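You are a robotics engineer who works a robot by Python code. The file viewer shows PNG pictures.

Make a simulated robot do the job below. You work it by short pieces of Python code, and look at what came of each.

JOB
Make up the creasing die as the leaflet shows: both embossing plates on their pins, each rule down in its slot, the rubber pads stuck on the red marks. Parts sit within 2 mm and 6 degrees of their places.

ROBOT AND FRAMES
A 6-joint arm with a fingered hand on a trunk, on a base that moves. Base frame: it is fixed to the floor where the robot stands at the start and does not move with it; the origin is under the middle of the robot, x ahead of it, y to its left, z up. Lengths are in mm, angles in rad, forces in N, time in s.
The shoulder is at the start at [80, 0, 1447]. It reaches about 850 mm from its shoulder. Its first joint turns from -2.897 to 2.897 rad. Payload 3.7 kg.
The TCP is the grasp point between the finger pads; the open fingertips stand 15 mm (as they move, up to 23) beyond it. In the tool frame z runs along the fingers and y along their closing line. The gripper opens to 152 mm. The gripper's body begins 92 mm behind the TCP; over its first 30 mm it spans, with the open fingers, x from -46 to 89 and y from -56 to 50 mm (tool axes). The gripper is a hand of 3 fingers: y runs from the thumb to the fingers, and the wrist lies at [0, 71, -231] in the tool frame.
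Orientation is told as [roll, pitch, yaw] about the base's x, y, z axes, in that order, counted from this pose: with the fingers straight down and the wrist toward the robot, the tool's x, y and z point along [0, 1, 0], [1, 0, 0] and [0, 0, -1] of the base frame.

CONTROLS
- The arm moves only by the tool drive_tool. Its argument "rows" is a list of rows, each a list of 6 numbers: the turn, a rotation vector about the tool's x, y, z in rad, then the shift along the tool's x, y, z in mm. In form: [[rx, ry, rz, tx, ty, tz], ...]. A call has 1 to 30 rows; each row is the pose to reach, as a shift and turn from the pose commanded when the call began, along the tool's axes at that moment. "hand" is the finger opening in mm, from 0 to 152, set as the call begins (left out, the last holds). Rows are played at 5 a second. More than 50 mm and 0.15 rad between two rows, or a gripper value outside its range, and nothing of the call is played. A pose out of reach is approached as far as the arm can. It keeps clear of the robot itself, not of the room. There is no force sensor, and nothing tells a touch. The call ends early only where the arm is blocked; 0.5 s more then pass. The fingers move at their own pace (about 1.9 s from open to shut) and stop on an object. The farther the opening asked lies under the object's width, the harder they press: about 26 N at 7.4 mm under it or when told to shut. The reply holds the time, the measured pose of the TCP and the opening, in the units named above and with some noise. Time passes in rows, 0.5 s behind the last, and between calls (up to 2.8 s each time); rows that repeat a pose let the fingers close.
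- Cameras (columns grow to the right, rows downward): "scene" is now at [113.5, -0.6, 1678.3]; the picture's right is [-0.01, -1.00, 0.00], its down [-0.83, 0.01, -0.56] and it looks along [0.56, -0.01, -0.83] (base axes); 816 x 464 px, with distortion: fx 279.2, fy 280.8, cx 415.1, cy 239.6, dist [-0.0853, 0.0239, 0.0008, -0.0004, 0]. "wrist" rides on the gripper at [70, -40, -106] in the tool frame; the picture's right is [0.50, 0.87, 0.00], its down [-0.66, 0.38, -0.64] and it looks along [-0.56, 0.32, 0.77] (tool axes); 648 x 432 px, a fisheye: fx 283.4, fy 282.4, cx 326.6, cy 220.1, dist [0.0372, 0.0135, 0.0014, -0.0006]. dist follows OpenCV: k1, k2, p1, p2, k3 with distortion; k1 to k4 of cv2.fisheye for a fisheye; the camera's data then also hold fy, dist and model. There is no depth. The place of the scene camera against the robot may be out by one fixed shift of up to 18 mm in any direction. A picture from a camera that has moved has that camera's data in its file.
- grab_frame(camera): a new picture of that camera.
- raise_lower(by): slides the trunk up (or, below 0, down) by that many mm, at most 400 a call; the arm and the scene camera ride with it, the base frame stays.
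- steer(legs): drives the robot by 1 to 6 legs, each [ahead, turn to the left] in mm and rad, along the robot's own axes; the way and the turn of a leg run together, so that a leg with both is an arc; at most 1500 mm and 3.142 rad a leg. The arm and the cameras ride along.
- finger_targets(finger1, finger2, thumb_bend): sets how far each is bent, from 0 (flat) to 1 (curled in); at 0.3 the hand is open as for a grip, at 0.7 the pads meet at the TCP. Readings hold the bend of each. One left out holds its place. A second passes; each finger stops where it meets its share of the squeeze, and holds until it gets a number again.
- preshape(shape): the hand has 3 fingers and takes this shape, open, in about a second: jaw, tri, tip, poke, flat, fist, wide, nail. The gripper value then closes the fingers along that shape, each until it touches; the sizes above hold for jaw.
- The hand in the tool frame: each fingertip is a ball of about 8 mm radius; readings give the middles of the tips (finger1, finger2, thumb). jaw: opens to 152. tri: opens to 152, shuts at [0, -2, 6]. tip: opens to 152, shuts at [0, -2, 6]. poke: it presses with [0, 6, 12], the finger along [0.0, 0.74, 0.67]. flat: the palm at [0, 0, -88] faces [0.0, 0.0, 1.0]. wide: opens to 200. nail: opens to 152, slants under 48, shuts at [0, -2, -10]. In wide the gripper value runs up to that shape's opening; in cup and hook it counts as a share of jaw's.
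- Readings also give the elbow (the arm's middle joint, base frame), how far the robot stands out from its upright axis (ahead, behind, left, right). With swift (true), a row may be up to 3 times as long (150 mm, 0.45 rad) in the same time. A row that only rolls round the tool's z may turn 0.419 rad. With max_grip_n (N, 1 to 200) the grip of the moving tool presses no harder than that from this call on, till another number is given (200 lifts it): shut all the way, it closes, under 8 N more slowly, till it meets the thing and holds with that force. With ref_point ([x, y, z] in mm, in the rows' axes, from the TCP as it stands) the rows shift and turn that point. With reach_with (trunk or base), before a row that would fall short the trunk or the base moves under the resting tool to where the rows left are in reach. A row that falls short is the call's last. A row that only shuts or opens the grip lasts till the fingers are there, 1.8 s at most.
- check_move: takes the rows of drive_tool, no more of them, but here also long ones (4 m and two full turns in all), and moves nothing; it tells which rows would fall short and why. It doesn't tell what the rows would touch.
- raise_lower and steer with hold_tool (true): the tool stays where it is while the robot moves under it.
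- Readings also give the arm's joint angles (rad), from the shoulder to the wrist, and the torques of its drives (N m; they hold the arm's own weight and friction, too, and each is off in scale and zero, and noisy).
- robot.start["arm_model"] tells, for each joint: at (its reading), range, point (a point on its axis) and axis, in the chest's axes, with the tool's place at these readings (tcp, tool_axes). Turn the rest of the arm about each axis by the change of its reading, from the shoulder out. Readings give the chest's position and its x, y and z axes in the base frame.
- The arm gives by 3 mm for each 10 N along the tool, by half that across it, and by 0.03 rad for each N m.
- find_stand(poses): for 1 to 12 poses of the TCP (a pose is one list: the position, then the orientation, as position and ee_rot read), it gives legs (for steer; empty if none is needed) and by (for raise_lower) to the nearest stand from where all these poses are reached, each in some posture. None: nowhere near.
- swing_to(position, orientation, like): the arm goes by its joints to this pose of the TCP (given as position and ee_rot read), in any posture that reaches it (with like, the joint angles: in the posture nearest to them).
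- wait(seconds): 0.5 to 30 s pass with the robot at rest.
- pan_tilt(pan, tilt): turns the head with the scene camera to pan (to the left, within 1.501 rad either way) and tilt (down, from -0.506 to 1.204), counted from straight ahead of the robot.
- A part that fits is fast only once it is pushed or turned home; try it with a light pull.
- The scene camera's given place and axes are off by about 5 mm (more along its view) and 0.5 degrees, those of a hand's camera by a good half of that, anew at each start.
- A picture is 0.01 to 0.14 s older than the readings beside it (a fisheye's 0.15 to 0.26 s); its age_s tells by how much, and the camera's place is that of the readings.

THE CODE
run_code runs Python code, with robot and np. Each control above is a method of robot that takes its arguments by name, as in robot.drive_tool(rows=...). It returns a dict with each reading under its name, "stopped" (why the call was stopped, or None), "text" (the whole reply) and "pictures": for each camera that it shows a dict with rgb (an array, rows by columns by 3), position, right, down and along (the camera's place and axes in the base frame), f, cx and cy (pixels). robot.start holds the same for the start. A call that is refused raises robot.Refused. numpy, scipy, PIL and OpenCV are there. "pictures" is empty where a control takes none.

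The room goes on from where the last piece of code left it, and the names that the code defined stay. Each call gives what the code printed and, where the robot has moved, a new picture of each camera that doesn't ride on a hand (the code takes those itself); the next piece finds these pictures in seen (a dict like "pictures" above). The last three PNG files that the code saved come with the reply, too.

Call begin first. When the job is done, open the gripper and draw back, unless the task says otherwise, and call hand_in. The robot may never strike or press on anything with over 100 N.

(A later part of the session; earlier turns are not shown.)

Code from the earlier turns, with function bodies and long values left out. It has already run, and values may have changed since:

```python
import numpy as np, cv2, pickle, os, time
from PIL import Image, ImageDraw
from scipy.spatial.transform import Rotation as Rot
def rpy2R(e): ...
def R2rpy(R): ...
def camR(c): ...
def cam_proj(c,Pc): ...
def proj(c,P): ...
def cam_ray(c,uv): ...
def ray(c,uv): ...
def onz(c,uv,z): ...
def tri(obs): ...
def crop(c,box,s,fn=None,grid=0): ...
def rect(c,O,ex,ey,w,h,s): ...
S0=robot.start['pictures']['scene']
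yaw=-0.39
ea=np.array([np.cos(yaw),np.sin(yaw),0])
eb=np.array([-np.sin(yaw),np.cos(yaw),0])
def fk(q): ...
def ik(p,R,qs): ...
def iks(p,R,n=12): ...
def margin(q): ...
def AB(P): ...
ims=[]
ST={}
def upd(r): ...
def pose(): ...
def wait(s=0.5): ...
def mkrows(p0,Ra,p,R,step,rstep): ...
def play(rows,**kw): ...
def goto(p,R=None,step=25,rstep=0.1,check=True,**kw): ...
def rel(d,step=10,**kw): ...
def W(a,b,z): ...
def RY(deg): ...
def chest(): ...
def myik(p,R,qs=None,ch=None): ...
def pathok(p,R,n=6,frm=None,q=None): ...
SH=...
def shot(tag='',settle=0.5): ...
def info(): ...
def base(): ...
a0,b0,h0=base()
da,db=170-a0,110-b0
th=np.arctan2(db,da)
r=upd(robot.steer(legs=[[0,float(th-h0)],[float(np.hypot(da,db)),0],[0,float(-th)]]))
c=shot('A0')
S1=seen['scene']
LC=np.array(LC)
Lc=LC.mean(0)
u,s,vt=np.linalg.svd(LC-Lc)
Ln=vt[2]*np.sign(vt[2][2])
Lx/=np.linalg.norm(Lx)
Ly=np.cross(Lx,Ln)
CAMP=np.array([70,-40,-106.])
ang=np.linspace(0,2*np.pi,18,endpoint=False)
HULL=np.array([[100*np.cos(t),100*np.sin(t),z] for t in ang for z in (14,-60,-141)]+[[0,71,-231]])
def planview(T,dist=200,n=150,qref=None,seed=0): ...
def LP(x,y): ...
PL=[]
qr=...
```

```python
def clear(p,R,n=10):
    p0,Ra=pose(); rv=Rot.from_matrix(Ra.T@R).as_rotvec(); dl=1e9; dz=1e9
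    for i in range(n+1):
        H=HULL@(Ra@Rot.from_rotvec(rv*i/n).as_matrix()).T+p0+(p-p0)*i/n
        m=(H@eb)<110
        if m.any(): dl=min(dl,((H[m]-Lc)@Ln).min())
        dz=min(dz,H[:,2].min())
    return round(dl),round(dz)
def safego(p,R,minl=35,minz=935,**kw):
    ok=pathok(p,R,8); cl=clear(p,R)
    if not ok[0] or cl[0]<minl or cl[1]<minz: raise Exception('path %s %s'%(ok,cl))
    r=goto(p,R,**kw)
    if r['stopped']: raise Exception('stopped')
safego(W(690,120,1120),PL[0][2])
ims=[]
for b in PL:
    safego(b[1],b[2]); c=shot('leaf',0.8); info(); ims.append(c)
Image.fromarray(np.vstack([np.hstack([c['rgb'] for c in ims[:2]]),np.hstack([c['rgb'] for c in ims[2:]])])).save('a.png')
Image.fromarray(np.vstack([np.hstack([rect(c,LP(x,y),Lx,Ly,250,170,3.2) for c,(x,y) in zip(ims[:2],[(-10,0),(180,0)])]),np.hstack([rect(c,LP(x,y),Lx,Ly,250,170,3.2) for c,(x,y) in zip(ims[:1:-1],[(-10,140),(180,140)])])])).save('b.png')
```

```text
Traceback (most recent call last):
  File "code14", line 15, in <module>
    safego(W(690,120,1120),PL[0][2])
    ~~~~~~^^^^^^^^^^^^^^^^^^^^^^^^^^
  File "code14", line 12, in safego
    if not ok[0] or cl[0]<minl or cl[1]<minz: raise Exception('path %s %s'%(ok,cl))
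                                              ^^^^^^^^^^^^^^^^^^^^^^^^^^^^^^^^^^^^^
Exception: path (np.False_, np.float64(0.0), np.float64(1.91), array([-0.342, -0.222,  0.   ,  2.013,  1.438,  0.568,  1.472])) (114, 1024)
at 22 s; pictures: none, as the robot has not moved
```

```python
def jclear(q1,n=14):
    q=np.array(ST['joint angles']); cp,cR=chest(); dl=1e9; dz=1e9
    for i in range(n+1):
        P,Q=fk(q+(q1-q)*i/n); H=(HULL@Q.T+P)@cR.T+cp
        m=(H@eb)<110
        if m.any(): dl=min(dl,((H[m]-Lc)@Ln).min())
        dz=min(dz,H[:,2].min())
    return round(dl),round(dz)
def swing(p,R,qs,minl=35,minz=935):
    q,e,m=myik(p,R,qs); cl=jclear(q)
    if e>0.5 or cl[0]<minl or cl[1]<minz: raise Exception('swing %s %s %s'%(q,e,cl))
    r=upd(robot.swing_to(position=[float(x) for x in p],orientation=[float(x) for x in R2rpy(R)],like=[float(x) for x in q]))
    if r['stopped']: raise Exception('stopped')
b=PL[0]; print(myik(b[1]+Ln*50+eb*60,b[2],b[3])); swing(b[1]+Ln*50+eb*60,b[2],b[3]); info()
ims=[]
for b in PL:
    swing(b[1],b[2],b[3]); c=shot('leaf',0.8); info(); ims.append(c)
Image.fromarray(np.vstack([np.hstack([c['rgb'] for c in ims[:2]]),np.hstack([c['rgb'] for c in ims[2:]])])).save('a.png')
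Image.fromarray(np.vstack([np.hstack([rect(c,LP(x,y),Lx,Ly,250,170,3.2) for c,(x,y) in zip(ims[:2],[(-10,0),(180,0)])]),np.hstack([rect(c,LP(x,y),Lx,Ly,250,170,3.2) for c,(x,y) in zip(ims[:1:-1],[(-10,140),(180,140)])])])).save('b.png')
```

```text
(array([-0.   , -0.114,  0.   ,  1.985,  1.722,  0.236,  1.263]), np.float64(3.562548869298462e-13), np.float64(0.580671333900399))
tcp [ 736.4   45.3 1136.8] rp [0.206 1.123] yawT 175.9 q [ 0.   -0.11  0.    1.98  1.71  0.23  1.27] grip 151.1 t 25.1
tcp [ 779.7  -14.4 1112.3] rp [0.197 1.12 ] yawT 175.2 q [0.2  0.02 0.   1.74 0.52 0.07 2.52] grip 151.1 t 28.0
tcp [ 779.2 -204.7 1129.6] rp [-0.341  0.942] yawT 144.3 q [ 0.68  0.3   0.    1.56  1.04 -0.37  2.36] grip 151.1 t 30.4
tcp [ 721.2 -255.4 1034.8] rp [-0.529  0.695] yawT 125.7 q [ 0.82  0.28  0.    1.38  0.96 -0.33  2.58] grip 151.1 t 32.1
tcp [ 724.7  -41.4 1034.5] rp [-0.34   0.762] yawT 154.2 q [ 0.48 -0.02  0.    1.76  0.84 -0.38  2.55] grip 151.1 t 34.2
at 34 s; pictures: scene, a.png, b.png
```

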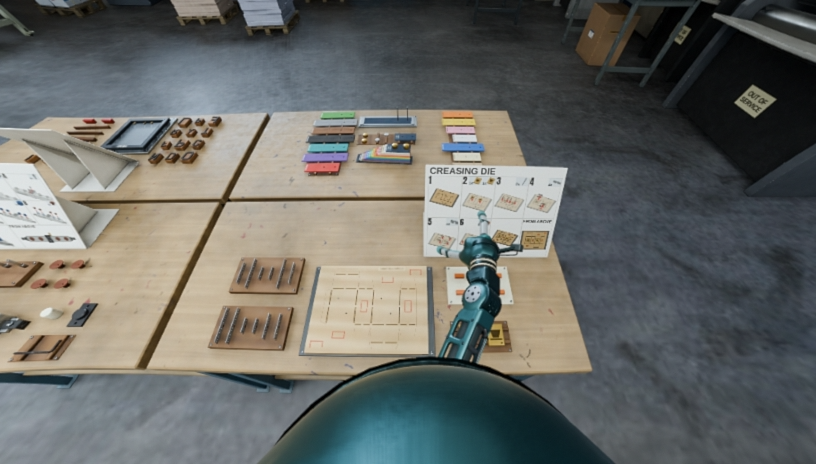

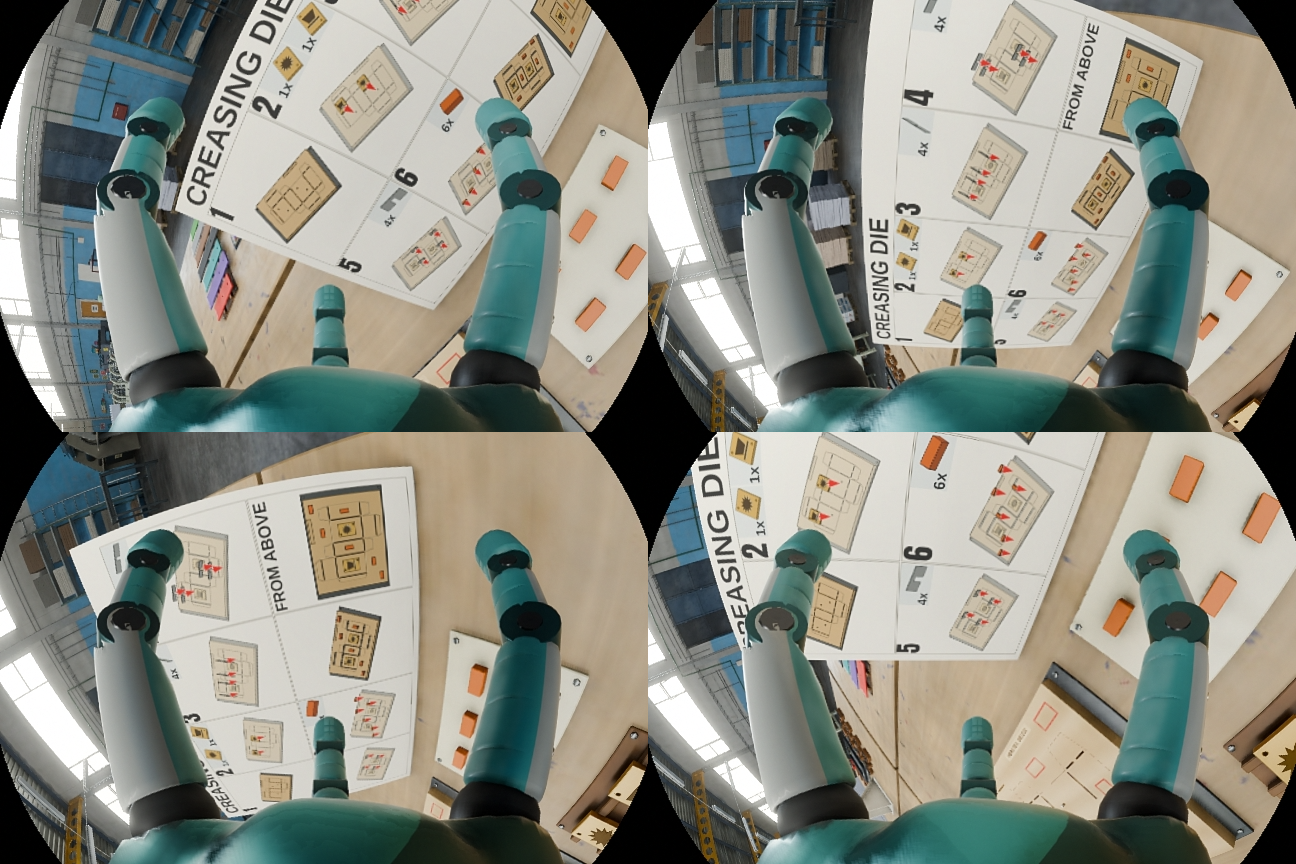

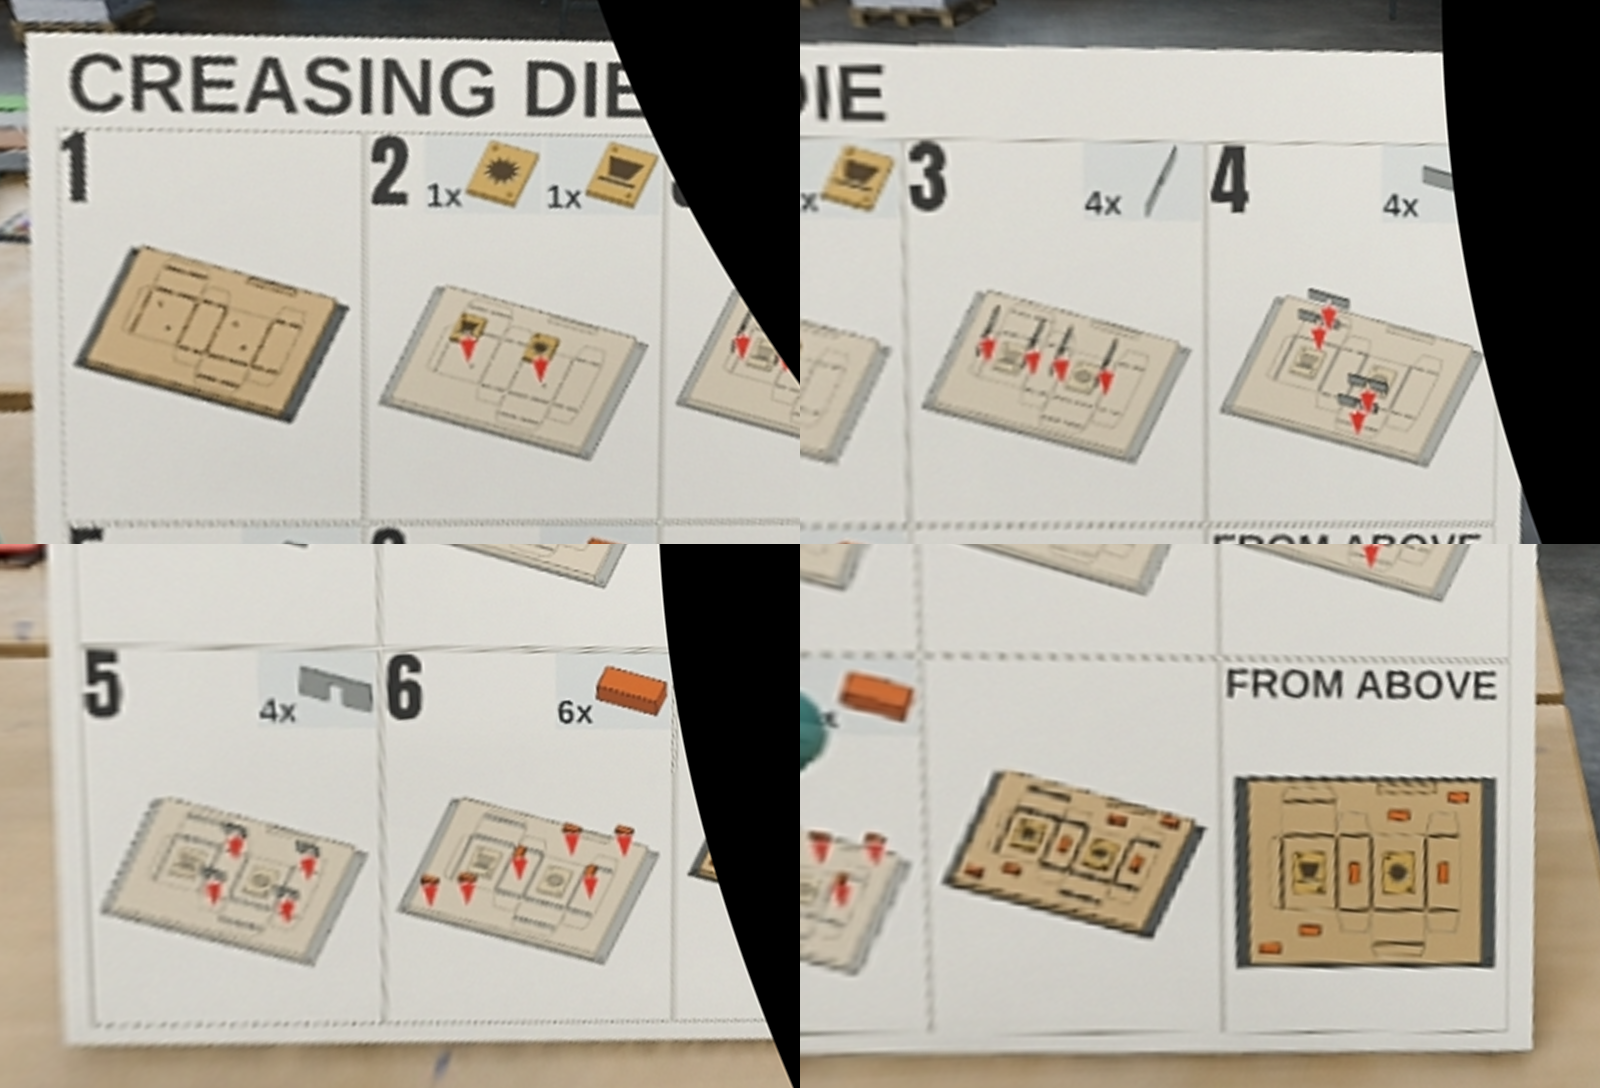

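```python
Image.fromarray(np.hstack([rect(ims[2],LP(305,200),Lx,Ly,105,85,8),rect(ims[0],LP(100,40),Lx,Ly,105,85,8)])).save('a.png')
Image.fromarray(np.hstack([rect(ims[3],LP(100,35),Lx,Ly,105,110,7),rect(ims[2],LP(305,30),Lx,Ly,105,110,7)])).save('b.png')
```

```text
at 34 s; pictures: a.png, b.png
```

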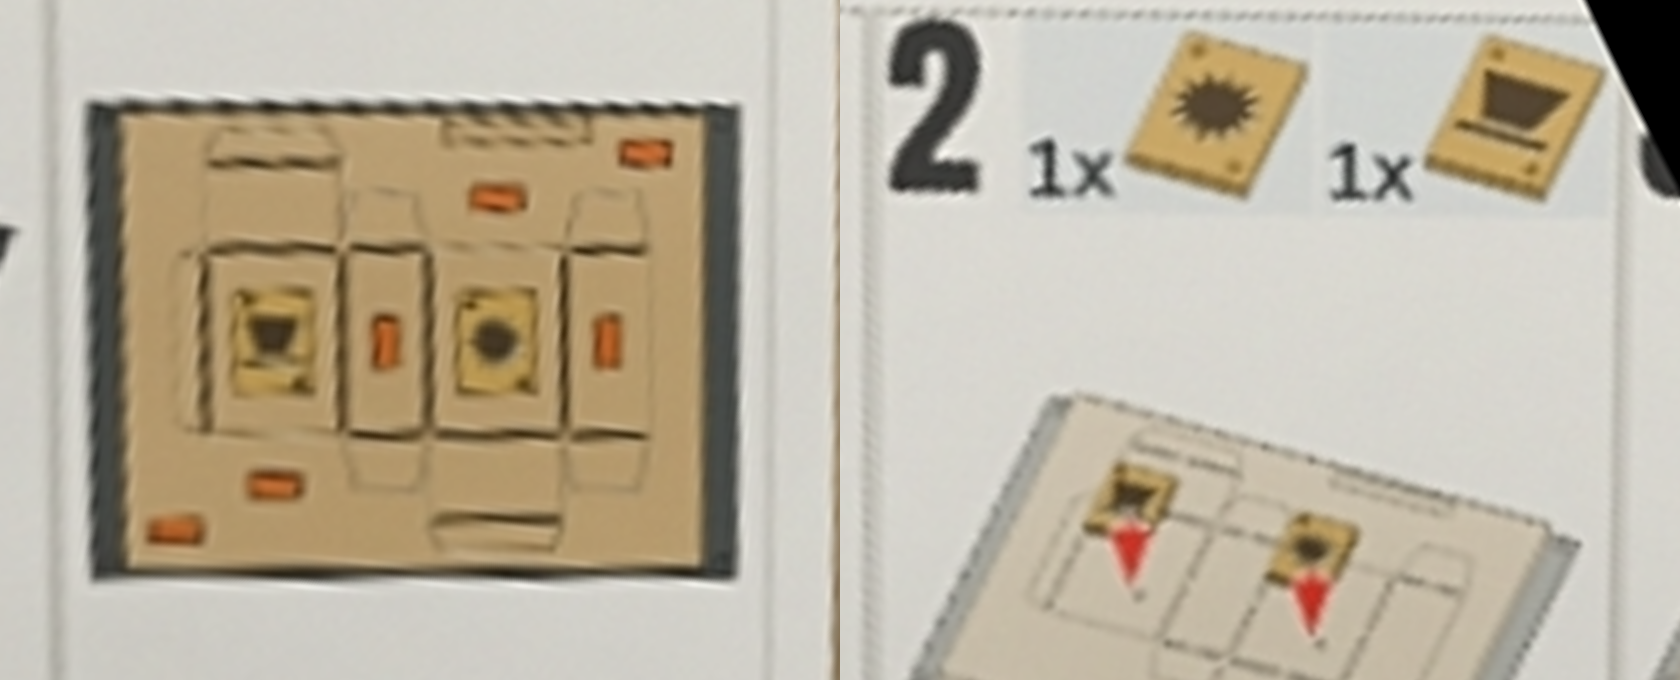

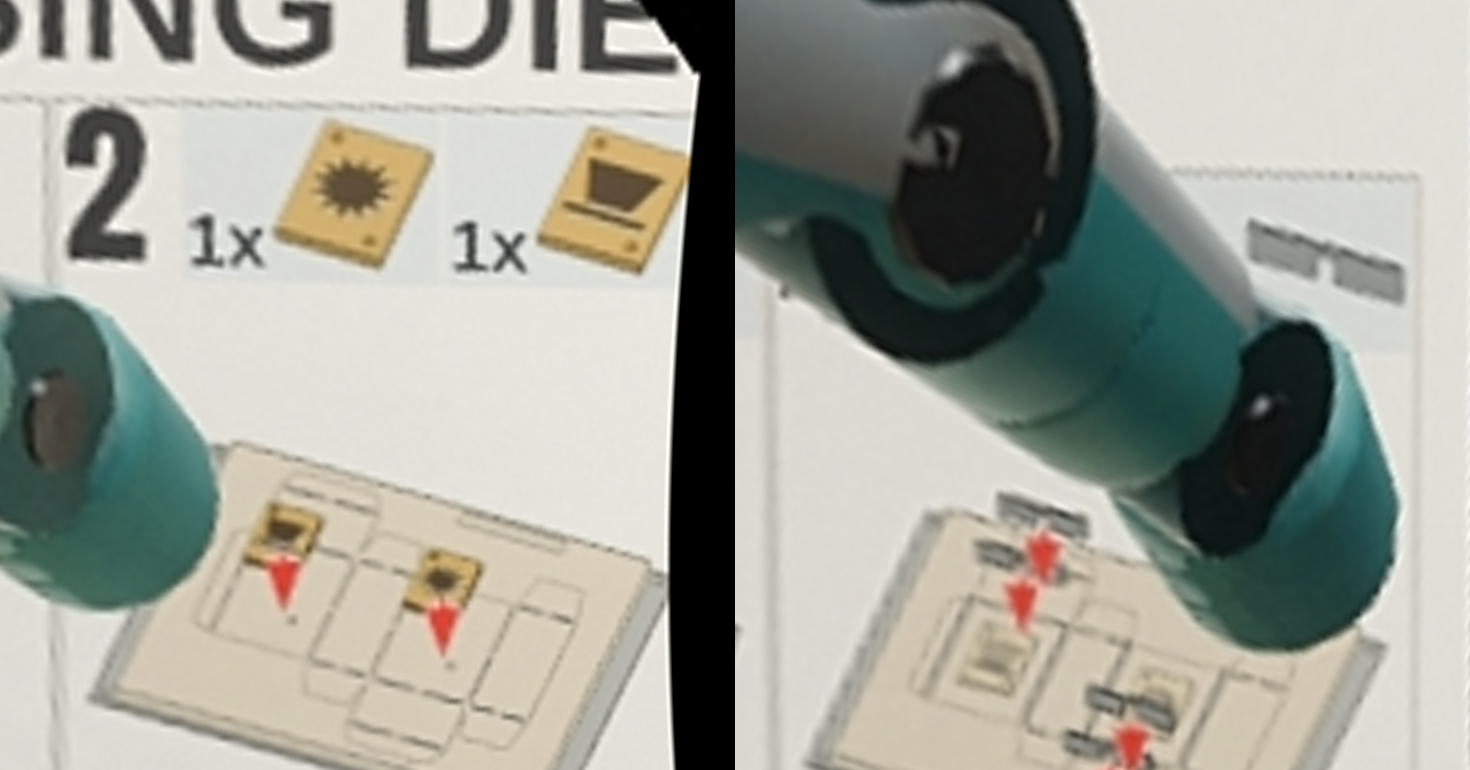

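```python
p,R=pose(); safego(p+Ln*70,R)
swing(W(560,-20,1040),RY(-170),[0.4,0.2,0,1.9,0.4,-1.5,2.5]); info()
def survey(lst,tag):
    out=[]
    for a,b,z,y in lst:
        p=W(a,b,z); R=RY(y); ok=pathok(p,R,8); cl=clear(p,R)
        if not ok[0] or ok[1]<0.03 or cl[0]<35: print('skip',a,b,z,y,ok[:3],cl); continue
        r=goto(p,R,step=30,rstep=0.12)
        if r['stopped']: break
        out.append(shot(tag,0.7)); info()
    return out
def sheet(cs,fn='a.png',n=3,flip=True):
    im=[np.ascontiguousarray(c['rgb'][::-1,::-1] if flip else c['rgb']) for c in cs]
    for i,c in enumerate(cs): cv2.putText(im[i],str(c['i']),(5,25),0,0.8,(255,255,0),2)
    while len(im)%n: im.append(np.zeros_like(im[0]))
    Image.fromarray(np.vstack([np.hstack(im[k:k+n]) for k in range(0,len(im),n)])).save(fn)
cs=survey([(530,-85,980,-170),(530,-85,960,-195),(540,-85,960,-150),(650,-100,970,-170),(640,-60,960,-150),(600,120,980,-150)],'A')
sheet(cs)
```

```text
tcp [ 559.1  -20.  1040.6] rp [0.002 0.002] yawT -170.1 q [ 0.53  0.05  0.    2.2   0.43 -1.67  2.61] grip 151.1 t 37.3
tcp [528.9 -85.1 978.7] rp [0.002 0.002] yawT -170.1 q [ 0.78  0.02  0.    1.98  0.55 -1.55  2.31] grip 151.1 t 39.2
tcp [530.8 -82.8 960.6] rp [-0.001 -0.003] yawT 165.0 q [ 0.69 -0.05  0.    1.99  0.28 -1.3   2.73] grip 151.1 t 41.0
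tcp [540.7 -86.8 959.8] rp [ 0.001 -0.001] yawT -150.1 q [ 0.79  0.09  0.    1.82  0.67 -1.67  1.98] grip 151.1 t 43.4
skip 650 -100 970 -170 (np.True_, np.float64(0.38), np.float64(1.55)) (30, 946)
skip 640 -60 960 -150 (np.True_, np.float64(0.36), np.float64(1.57)) (34, 946)
tcp [600.6 120.6 981. ] rp [-0.007  0.002] yawT -149.6 q [ 0.09  0.01  0.    2.    0.39 -1.43  2.58] grip 151.1 t 46.2
at 46 s; pictures: scene, a.png
```

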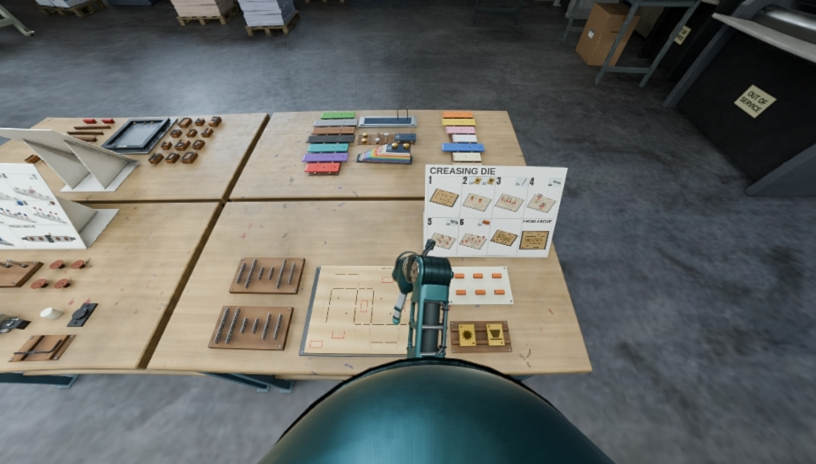

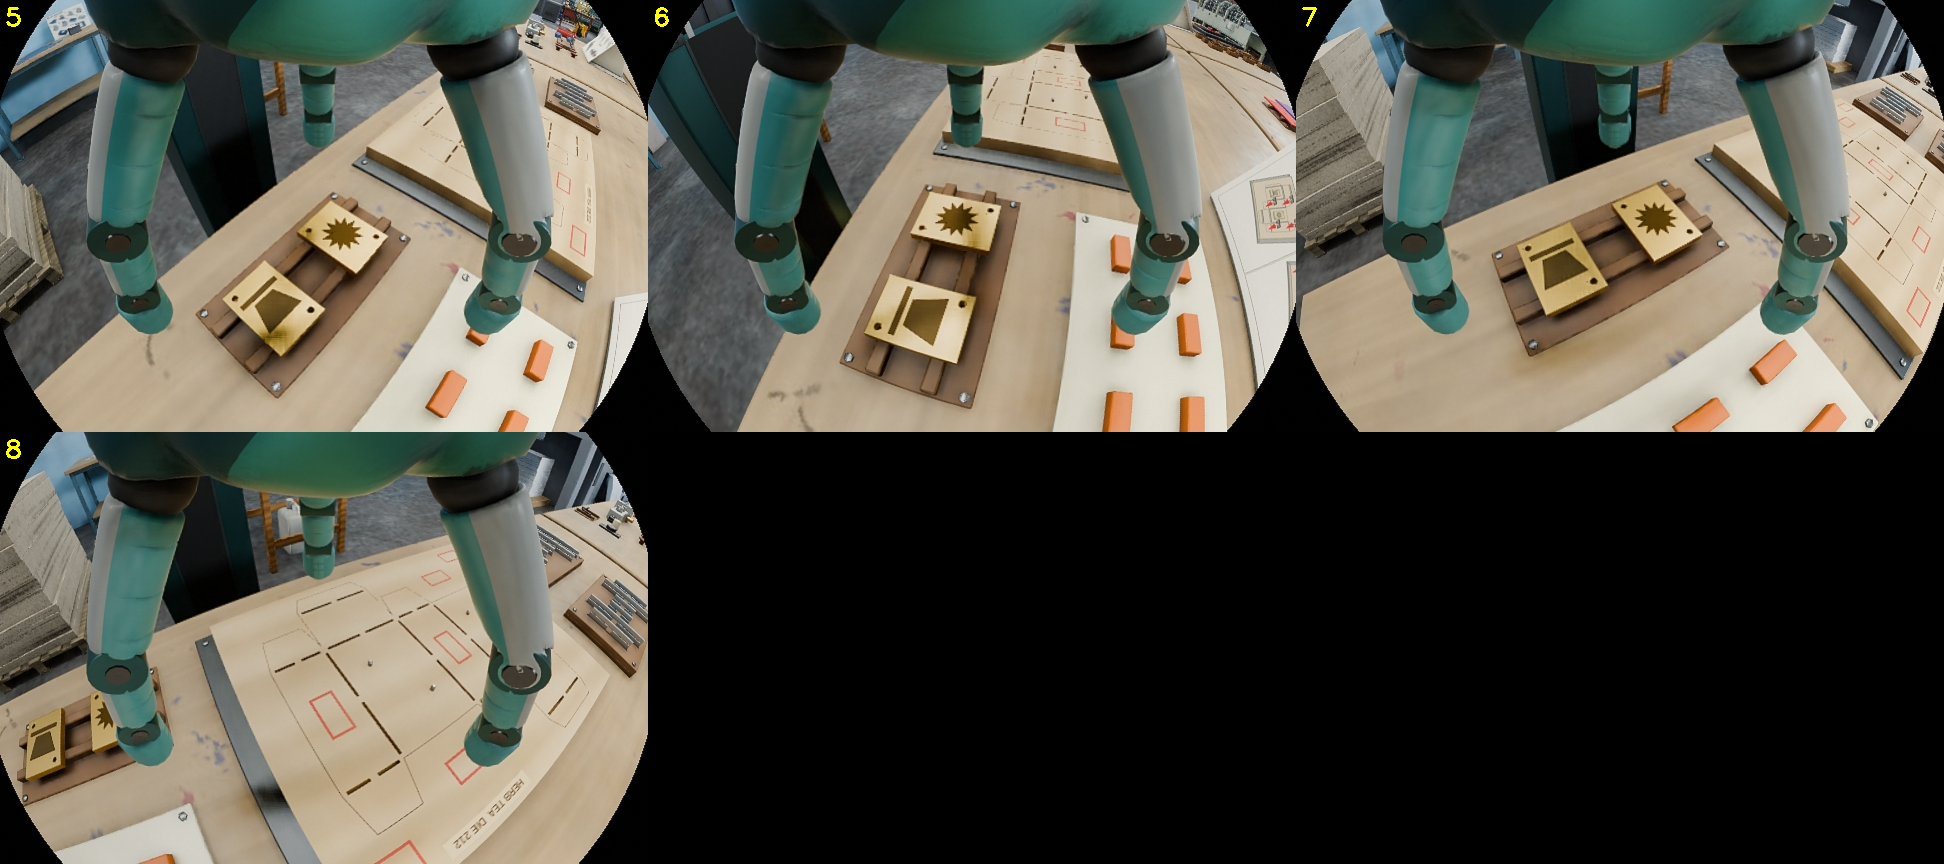

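```python
cs=survey([(680,150,960,-150),(700,200,960,-115),(590,170,955,-105),(540,160,955,-160),(560,230,955,-140),(620,260,955,-135),(700,300,960,-120),(640,330,955,-90),(560,340,955,-125),(530,380,955,-90),(600,260,1030,-120),(620,250,990,-95)],'B')
sheet(cs)
```

```text
skip 680 150 960 -150 (np.True_, np.float64(0.37), np.float64(1.65)) (25, 946)
tcp [697.9 199.3 960.7] rp [ 0.007 -0.003] yawT -115.3 q [-0.06  0.37  0.    1.43  0.6  -1.44  2.1 ] grip 151.1 t 48.7
tcp [592.  170.7 951.8] rp [-0.005  0.   ] yawT -105.0 q [ 0.02  0.09  0.    1.79  0.68 -1.66  1.96] grip 151.1 t 50.9
tcp [539.5 159.6 957.7] rp [ 0.002 -0.005] yawT -159.9 q [-0.11 -0.2   0.    2.12  0.16 -1.24  2.91] grip 151.1 t 53.6
tcp [560.1 229.7 955.9] rp [0.    0.004] yawT -140.0 q [-0.28 -0.08  0.    2.    0.28 -1.28  2.73] grip 151.1 t 55.4
tcp [619.3 259.9 955. ] rp [-0.001  0.003] yawT -135.3 q [-0.3   0.12  0.    1.77  0.32 -1.26  2.67] grip 151.1 t 57.2
tcp [700.4 299.3 961.2] rp [-0.002 -0.003] yawT -119.8 q [-0.3   0.42  0.    1.34  0.48 -1.25  2.36] grip 151.1 t 59.2
tcp [638.3 330.9 952.7] rp [ 0.001 -0.003] yawT -89.9 q [-0.37  0.36  0.    1.41  0.64 -1.5   1.98] grip 151.1 t 61.3
tcp [560.8 340.7 954.8] rp [-0.001  0.004] yawT -125.0 q [-0.56  0.08  0.    1.82  0.27 -1.25  2.74] grip 151.1 t 63.6
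tcp [532.  379.4 955.6] rp [ 0.003 -0.002] yawT -90.0 q [-0.62  0.14  0.    1.74  0.55 -1.45  2.24] grip 151.1 t 65.9
tcp [ 598.2  259.  1028.4] rp [-0.006  0.002] yawT -120.1 q [-0.27  0.16  0.    2.01  0.47 -1.62  2.53] grip 151.1 t 68.1
tcp [620.7 251.5 991.7] rp [0.002 0.001] yawT -95.3 q [-0.19  0.24  0.    1.74  0.67 -1.71  2.05] grip 151.1 t 70.2
at 70 s; pictures: scene, a.png
```

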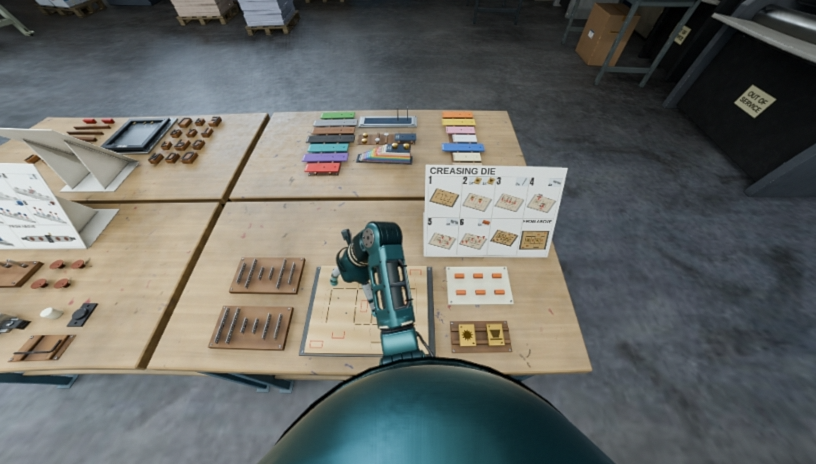

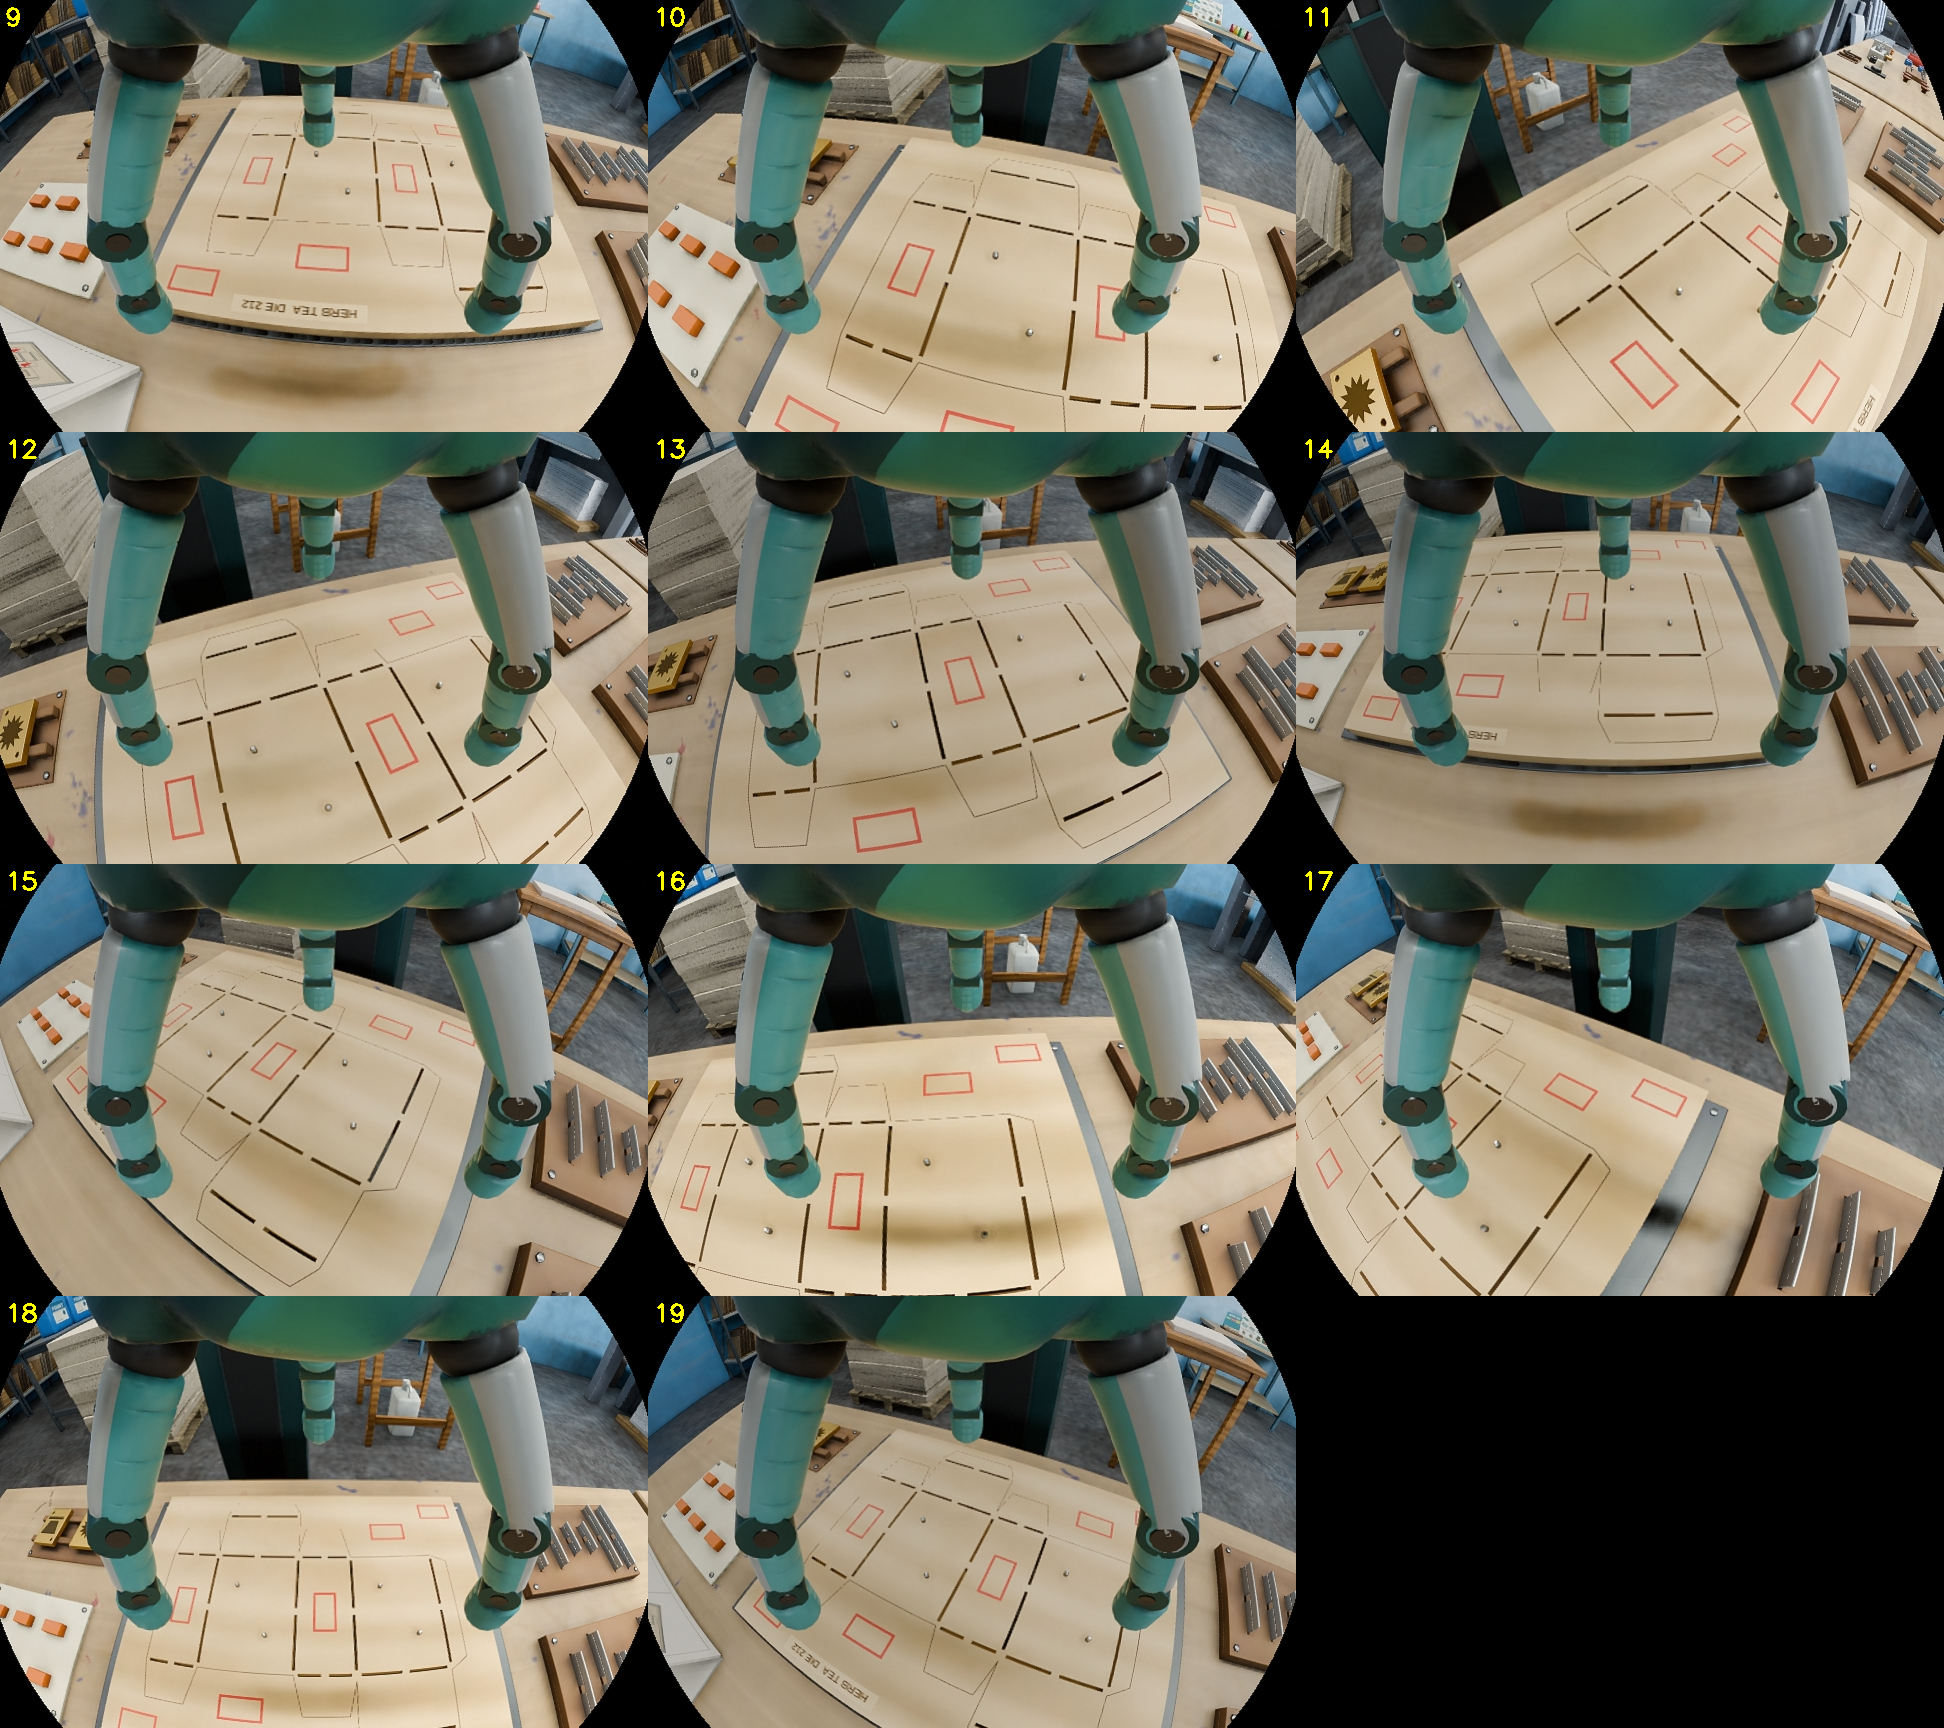

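```python
def handmask(c):
    rgb=c['rgb'].astype(int); r_,g_,b_=rgb[...,0],rgb[...,1],rgb[...,2]
    return ((g_>r_+8)&(b_>r_-5))
# static mask for the open hand
st=np.stack([SH[i]['rgb'] for i in range(0,20)]).astype(float)
fr=np.mean([handmask(SH[i]) for i in range(20)],0)
M=(fr>0.5).astype(np.uint8)
for poly in [[(96,205),(104,290),(120,375),(215,375),(205,340),(170,240),(163,170),(110,165)],[(500,170),(565,165),(566,260),(548,350),(540,400),(445,400),(462,345),(480,260)],[(310,300),(348,300),(352,380),(308,380)],[(125,112),(172,112),(165,180),(112,180)],[(488,112),(535,112),(552,180),(498,180)],[(100,432),(115,385),(240,375),(330,362),(420,375),(545,385),(565,432)]]:
    cv2.fillPoly(M,[np.array(poly)],1)
M=cv2.dilate(M,np.ones((7,7),np.uint8))
black=cv2.dilate((st.max(axis=(0,3))<14).astype(np.uint8),np.ones((9,9),np.uint8))
OPENM=((M|black)==0).astype(np.uint8)
def top(c,a0,a1,b0,b1,z,s,img=None):
    cc=dict(c); 
    if img is not None: cc['rgb']=img
    return rect(cc,W(a1,b1,z),-eb,-ea,b1-b0,a1-a0,s)
def hp(im,s): 
    g=im[...,1].astype(np.float32); return g/(cv2.GaussianBlur(g,(0,0),4*s)+1)-1
BI=[0]+list(range(8,20))
for z in range(884,910,3):
    A=[];Mk=[]
    for i in BI:
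        A.append(np.clip(cv2.GaussianBlur(hp(top(SH[i],470,730,80,420,z,1),1),(0,0),1),-.3,.05)); Mk.append(top(SH[i],470,730,80,420,z,1,OPENM*255)>250)
    A=np.array(A);Mk=np.array(Mk); m=(A*Mk).sum(0)/(Mk.sum(0)+1e-6); print(z,(m**2*Mk.sum(0)).sum()/(A**2*Mk).sum())
Image.fromarray(SH[12]['rgb']*OPENM[...,None]).save('b.png')
```

```text
884 0.13094117561870264
887 0.14710451202506017
890 0.18235108583018636
893 0.27236244674540994
896 0.4866426512060278
899 0.535427157334792
902 0.32156619077042425
905 0.20264499845703823
908 0.1468138875315073
at 70 s; pictures: b.png
```

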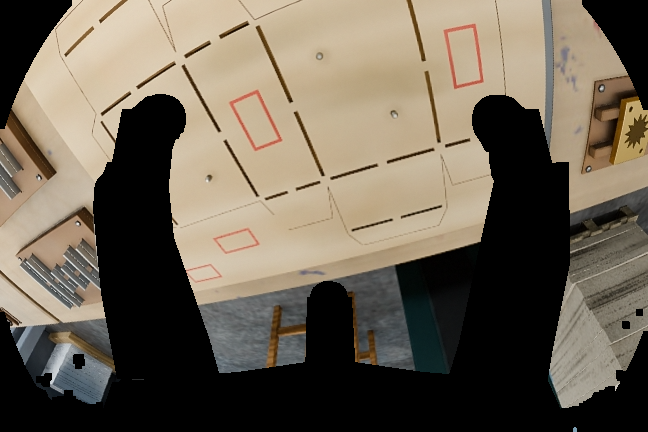

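```python
def grid(im,a1,b1,s,step=20,col=(0,0,255)):
    im=Image.fromarray(im); d=ImageDraw.Draw(im); w,h=im.size
    for b in range(int(b1//step*step),int(b1-w/s),-step):
        X=(b1-b)*s; d.line([X,0,X,10],fill=col); d.line([X,h-10,X,h],fill=col); d.text((X+2,10),str(b),fill=col)
    for a in range(int(a1//step*step),int(a1-h/s),-step):
        Y=(a1-a)*s; d.line([0,Y,10,Y],fill=col); d.line([w-10,Y,w,Y],fill=col); d.text((12,Y-5),str(a),fill=col)
    return im
def mosaic(cs,a0,a1,b0,b1,z,s,mask=None,pw=4):
    acc=0; ws=0
    for c in cs:
        im=top(c,a0,a1,b0,b1,z,s).astype(float); mk=top(c,a0,a1,b0,b1,z,s,(OPENM if mask is None else mask)*255)>250
        bb,aa=np.meshgrid(b1-(np.arange(im.shape[1])+.5)/s,a1-(np.arange(im.shape[0])+.5)/s)
        P=AB(c['position'])[0]; d=np.sqrt((aa-P[0])**2+(bb-P[1])**2+(z-P[2])**2)
        w=mk*((P[2]-z)/d/d*150)**pw
        acc=acc+im*w[...,None]; ws=ws+w
    return (acc/(ws[...,None]+1e-12)).clip(0,255).astype(np.uint8)
grid(mosaic([SH[i] for i in BI],450,760,60,440,898,4),760,440,4).save('a.png')
```

```text
at 70 s; pictures: a.png
```

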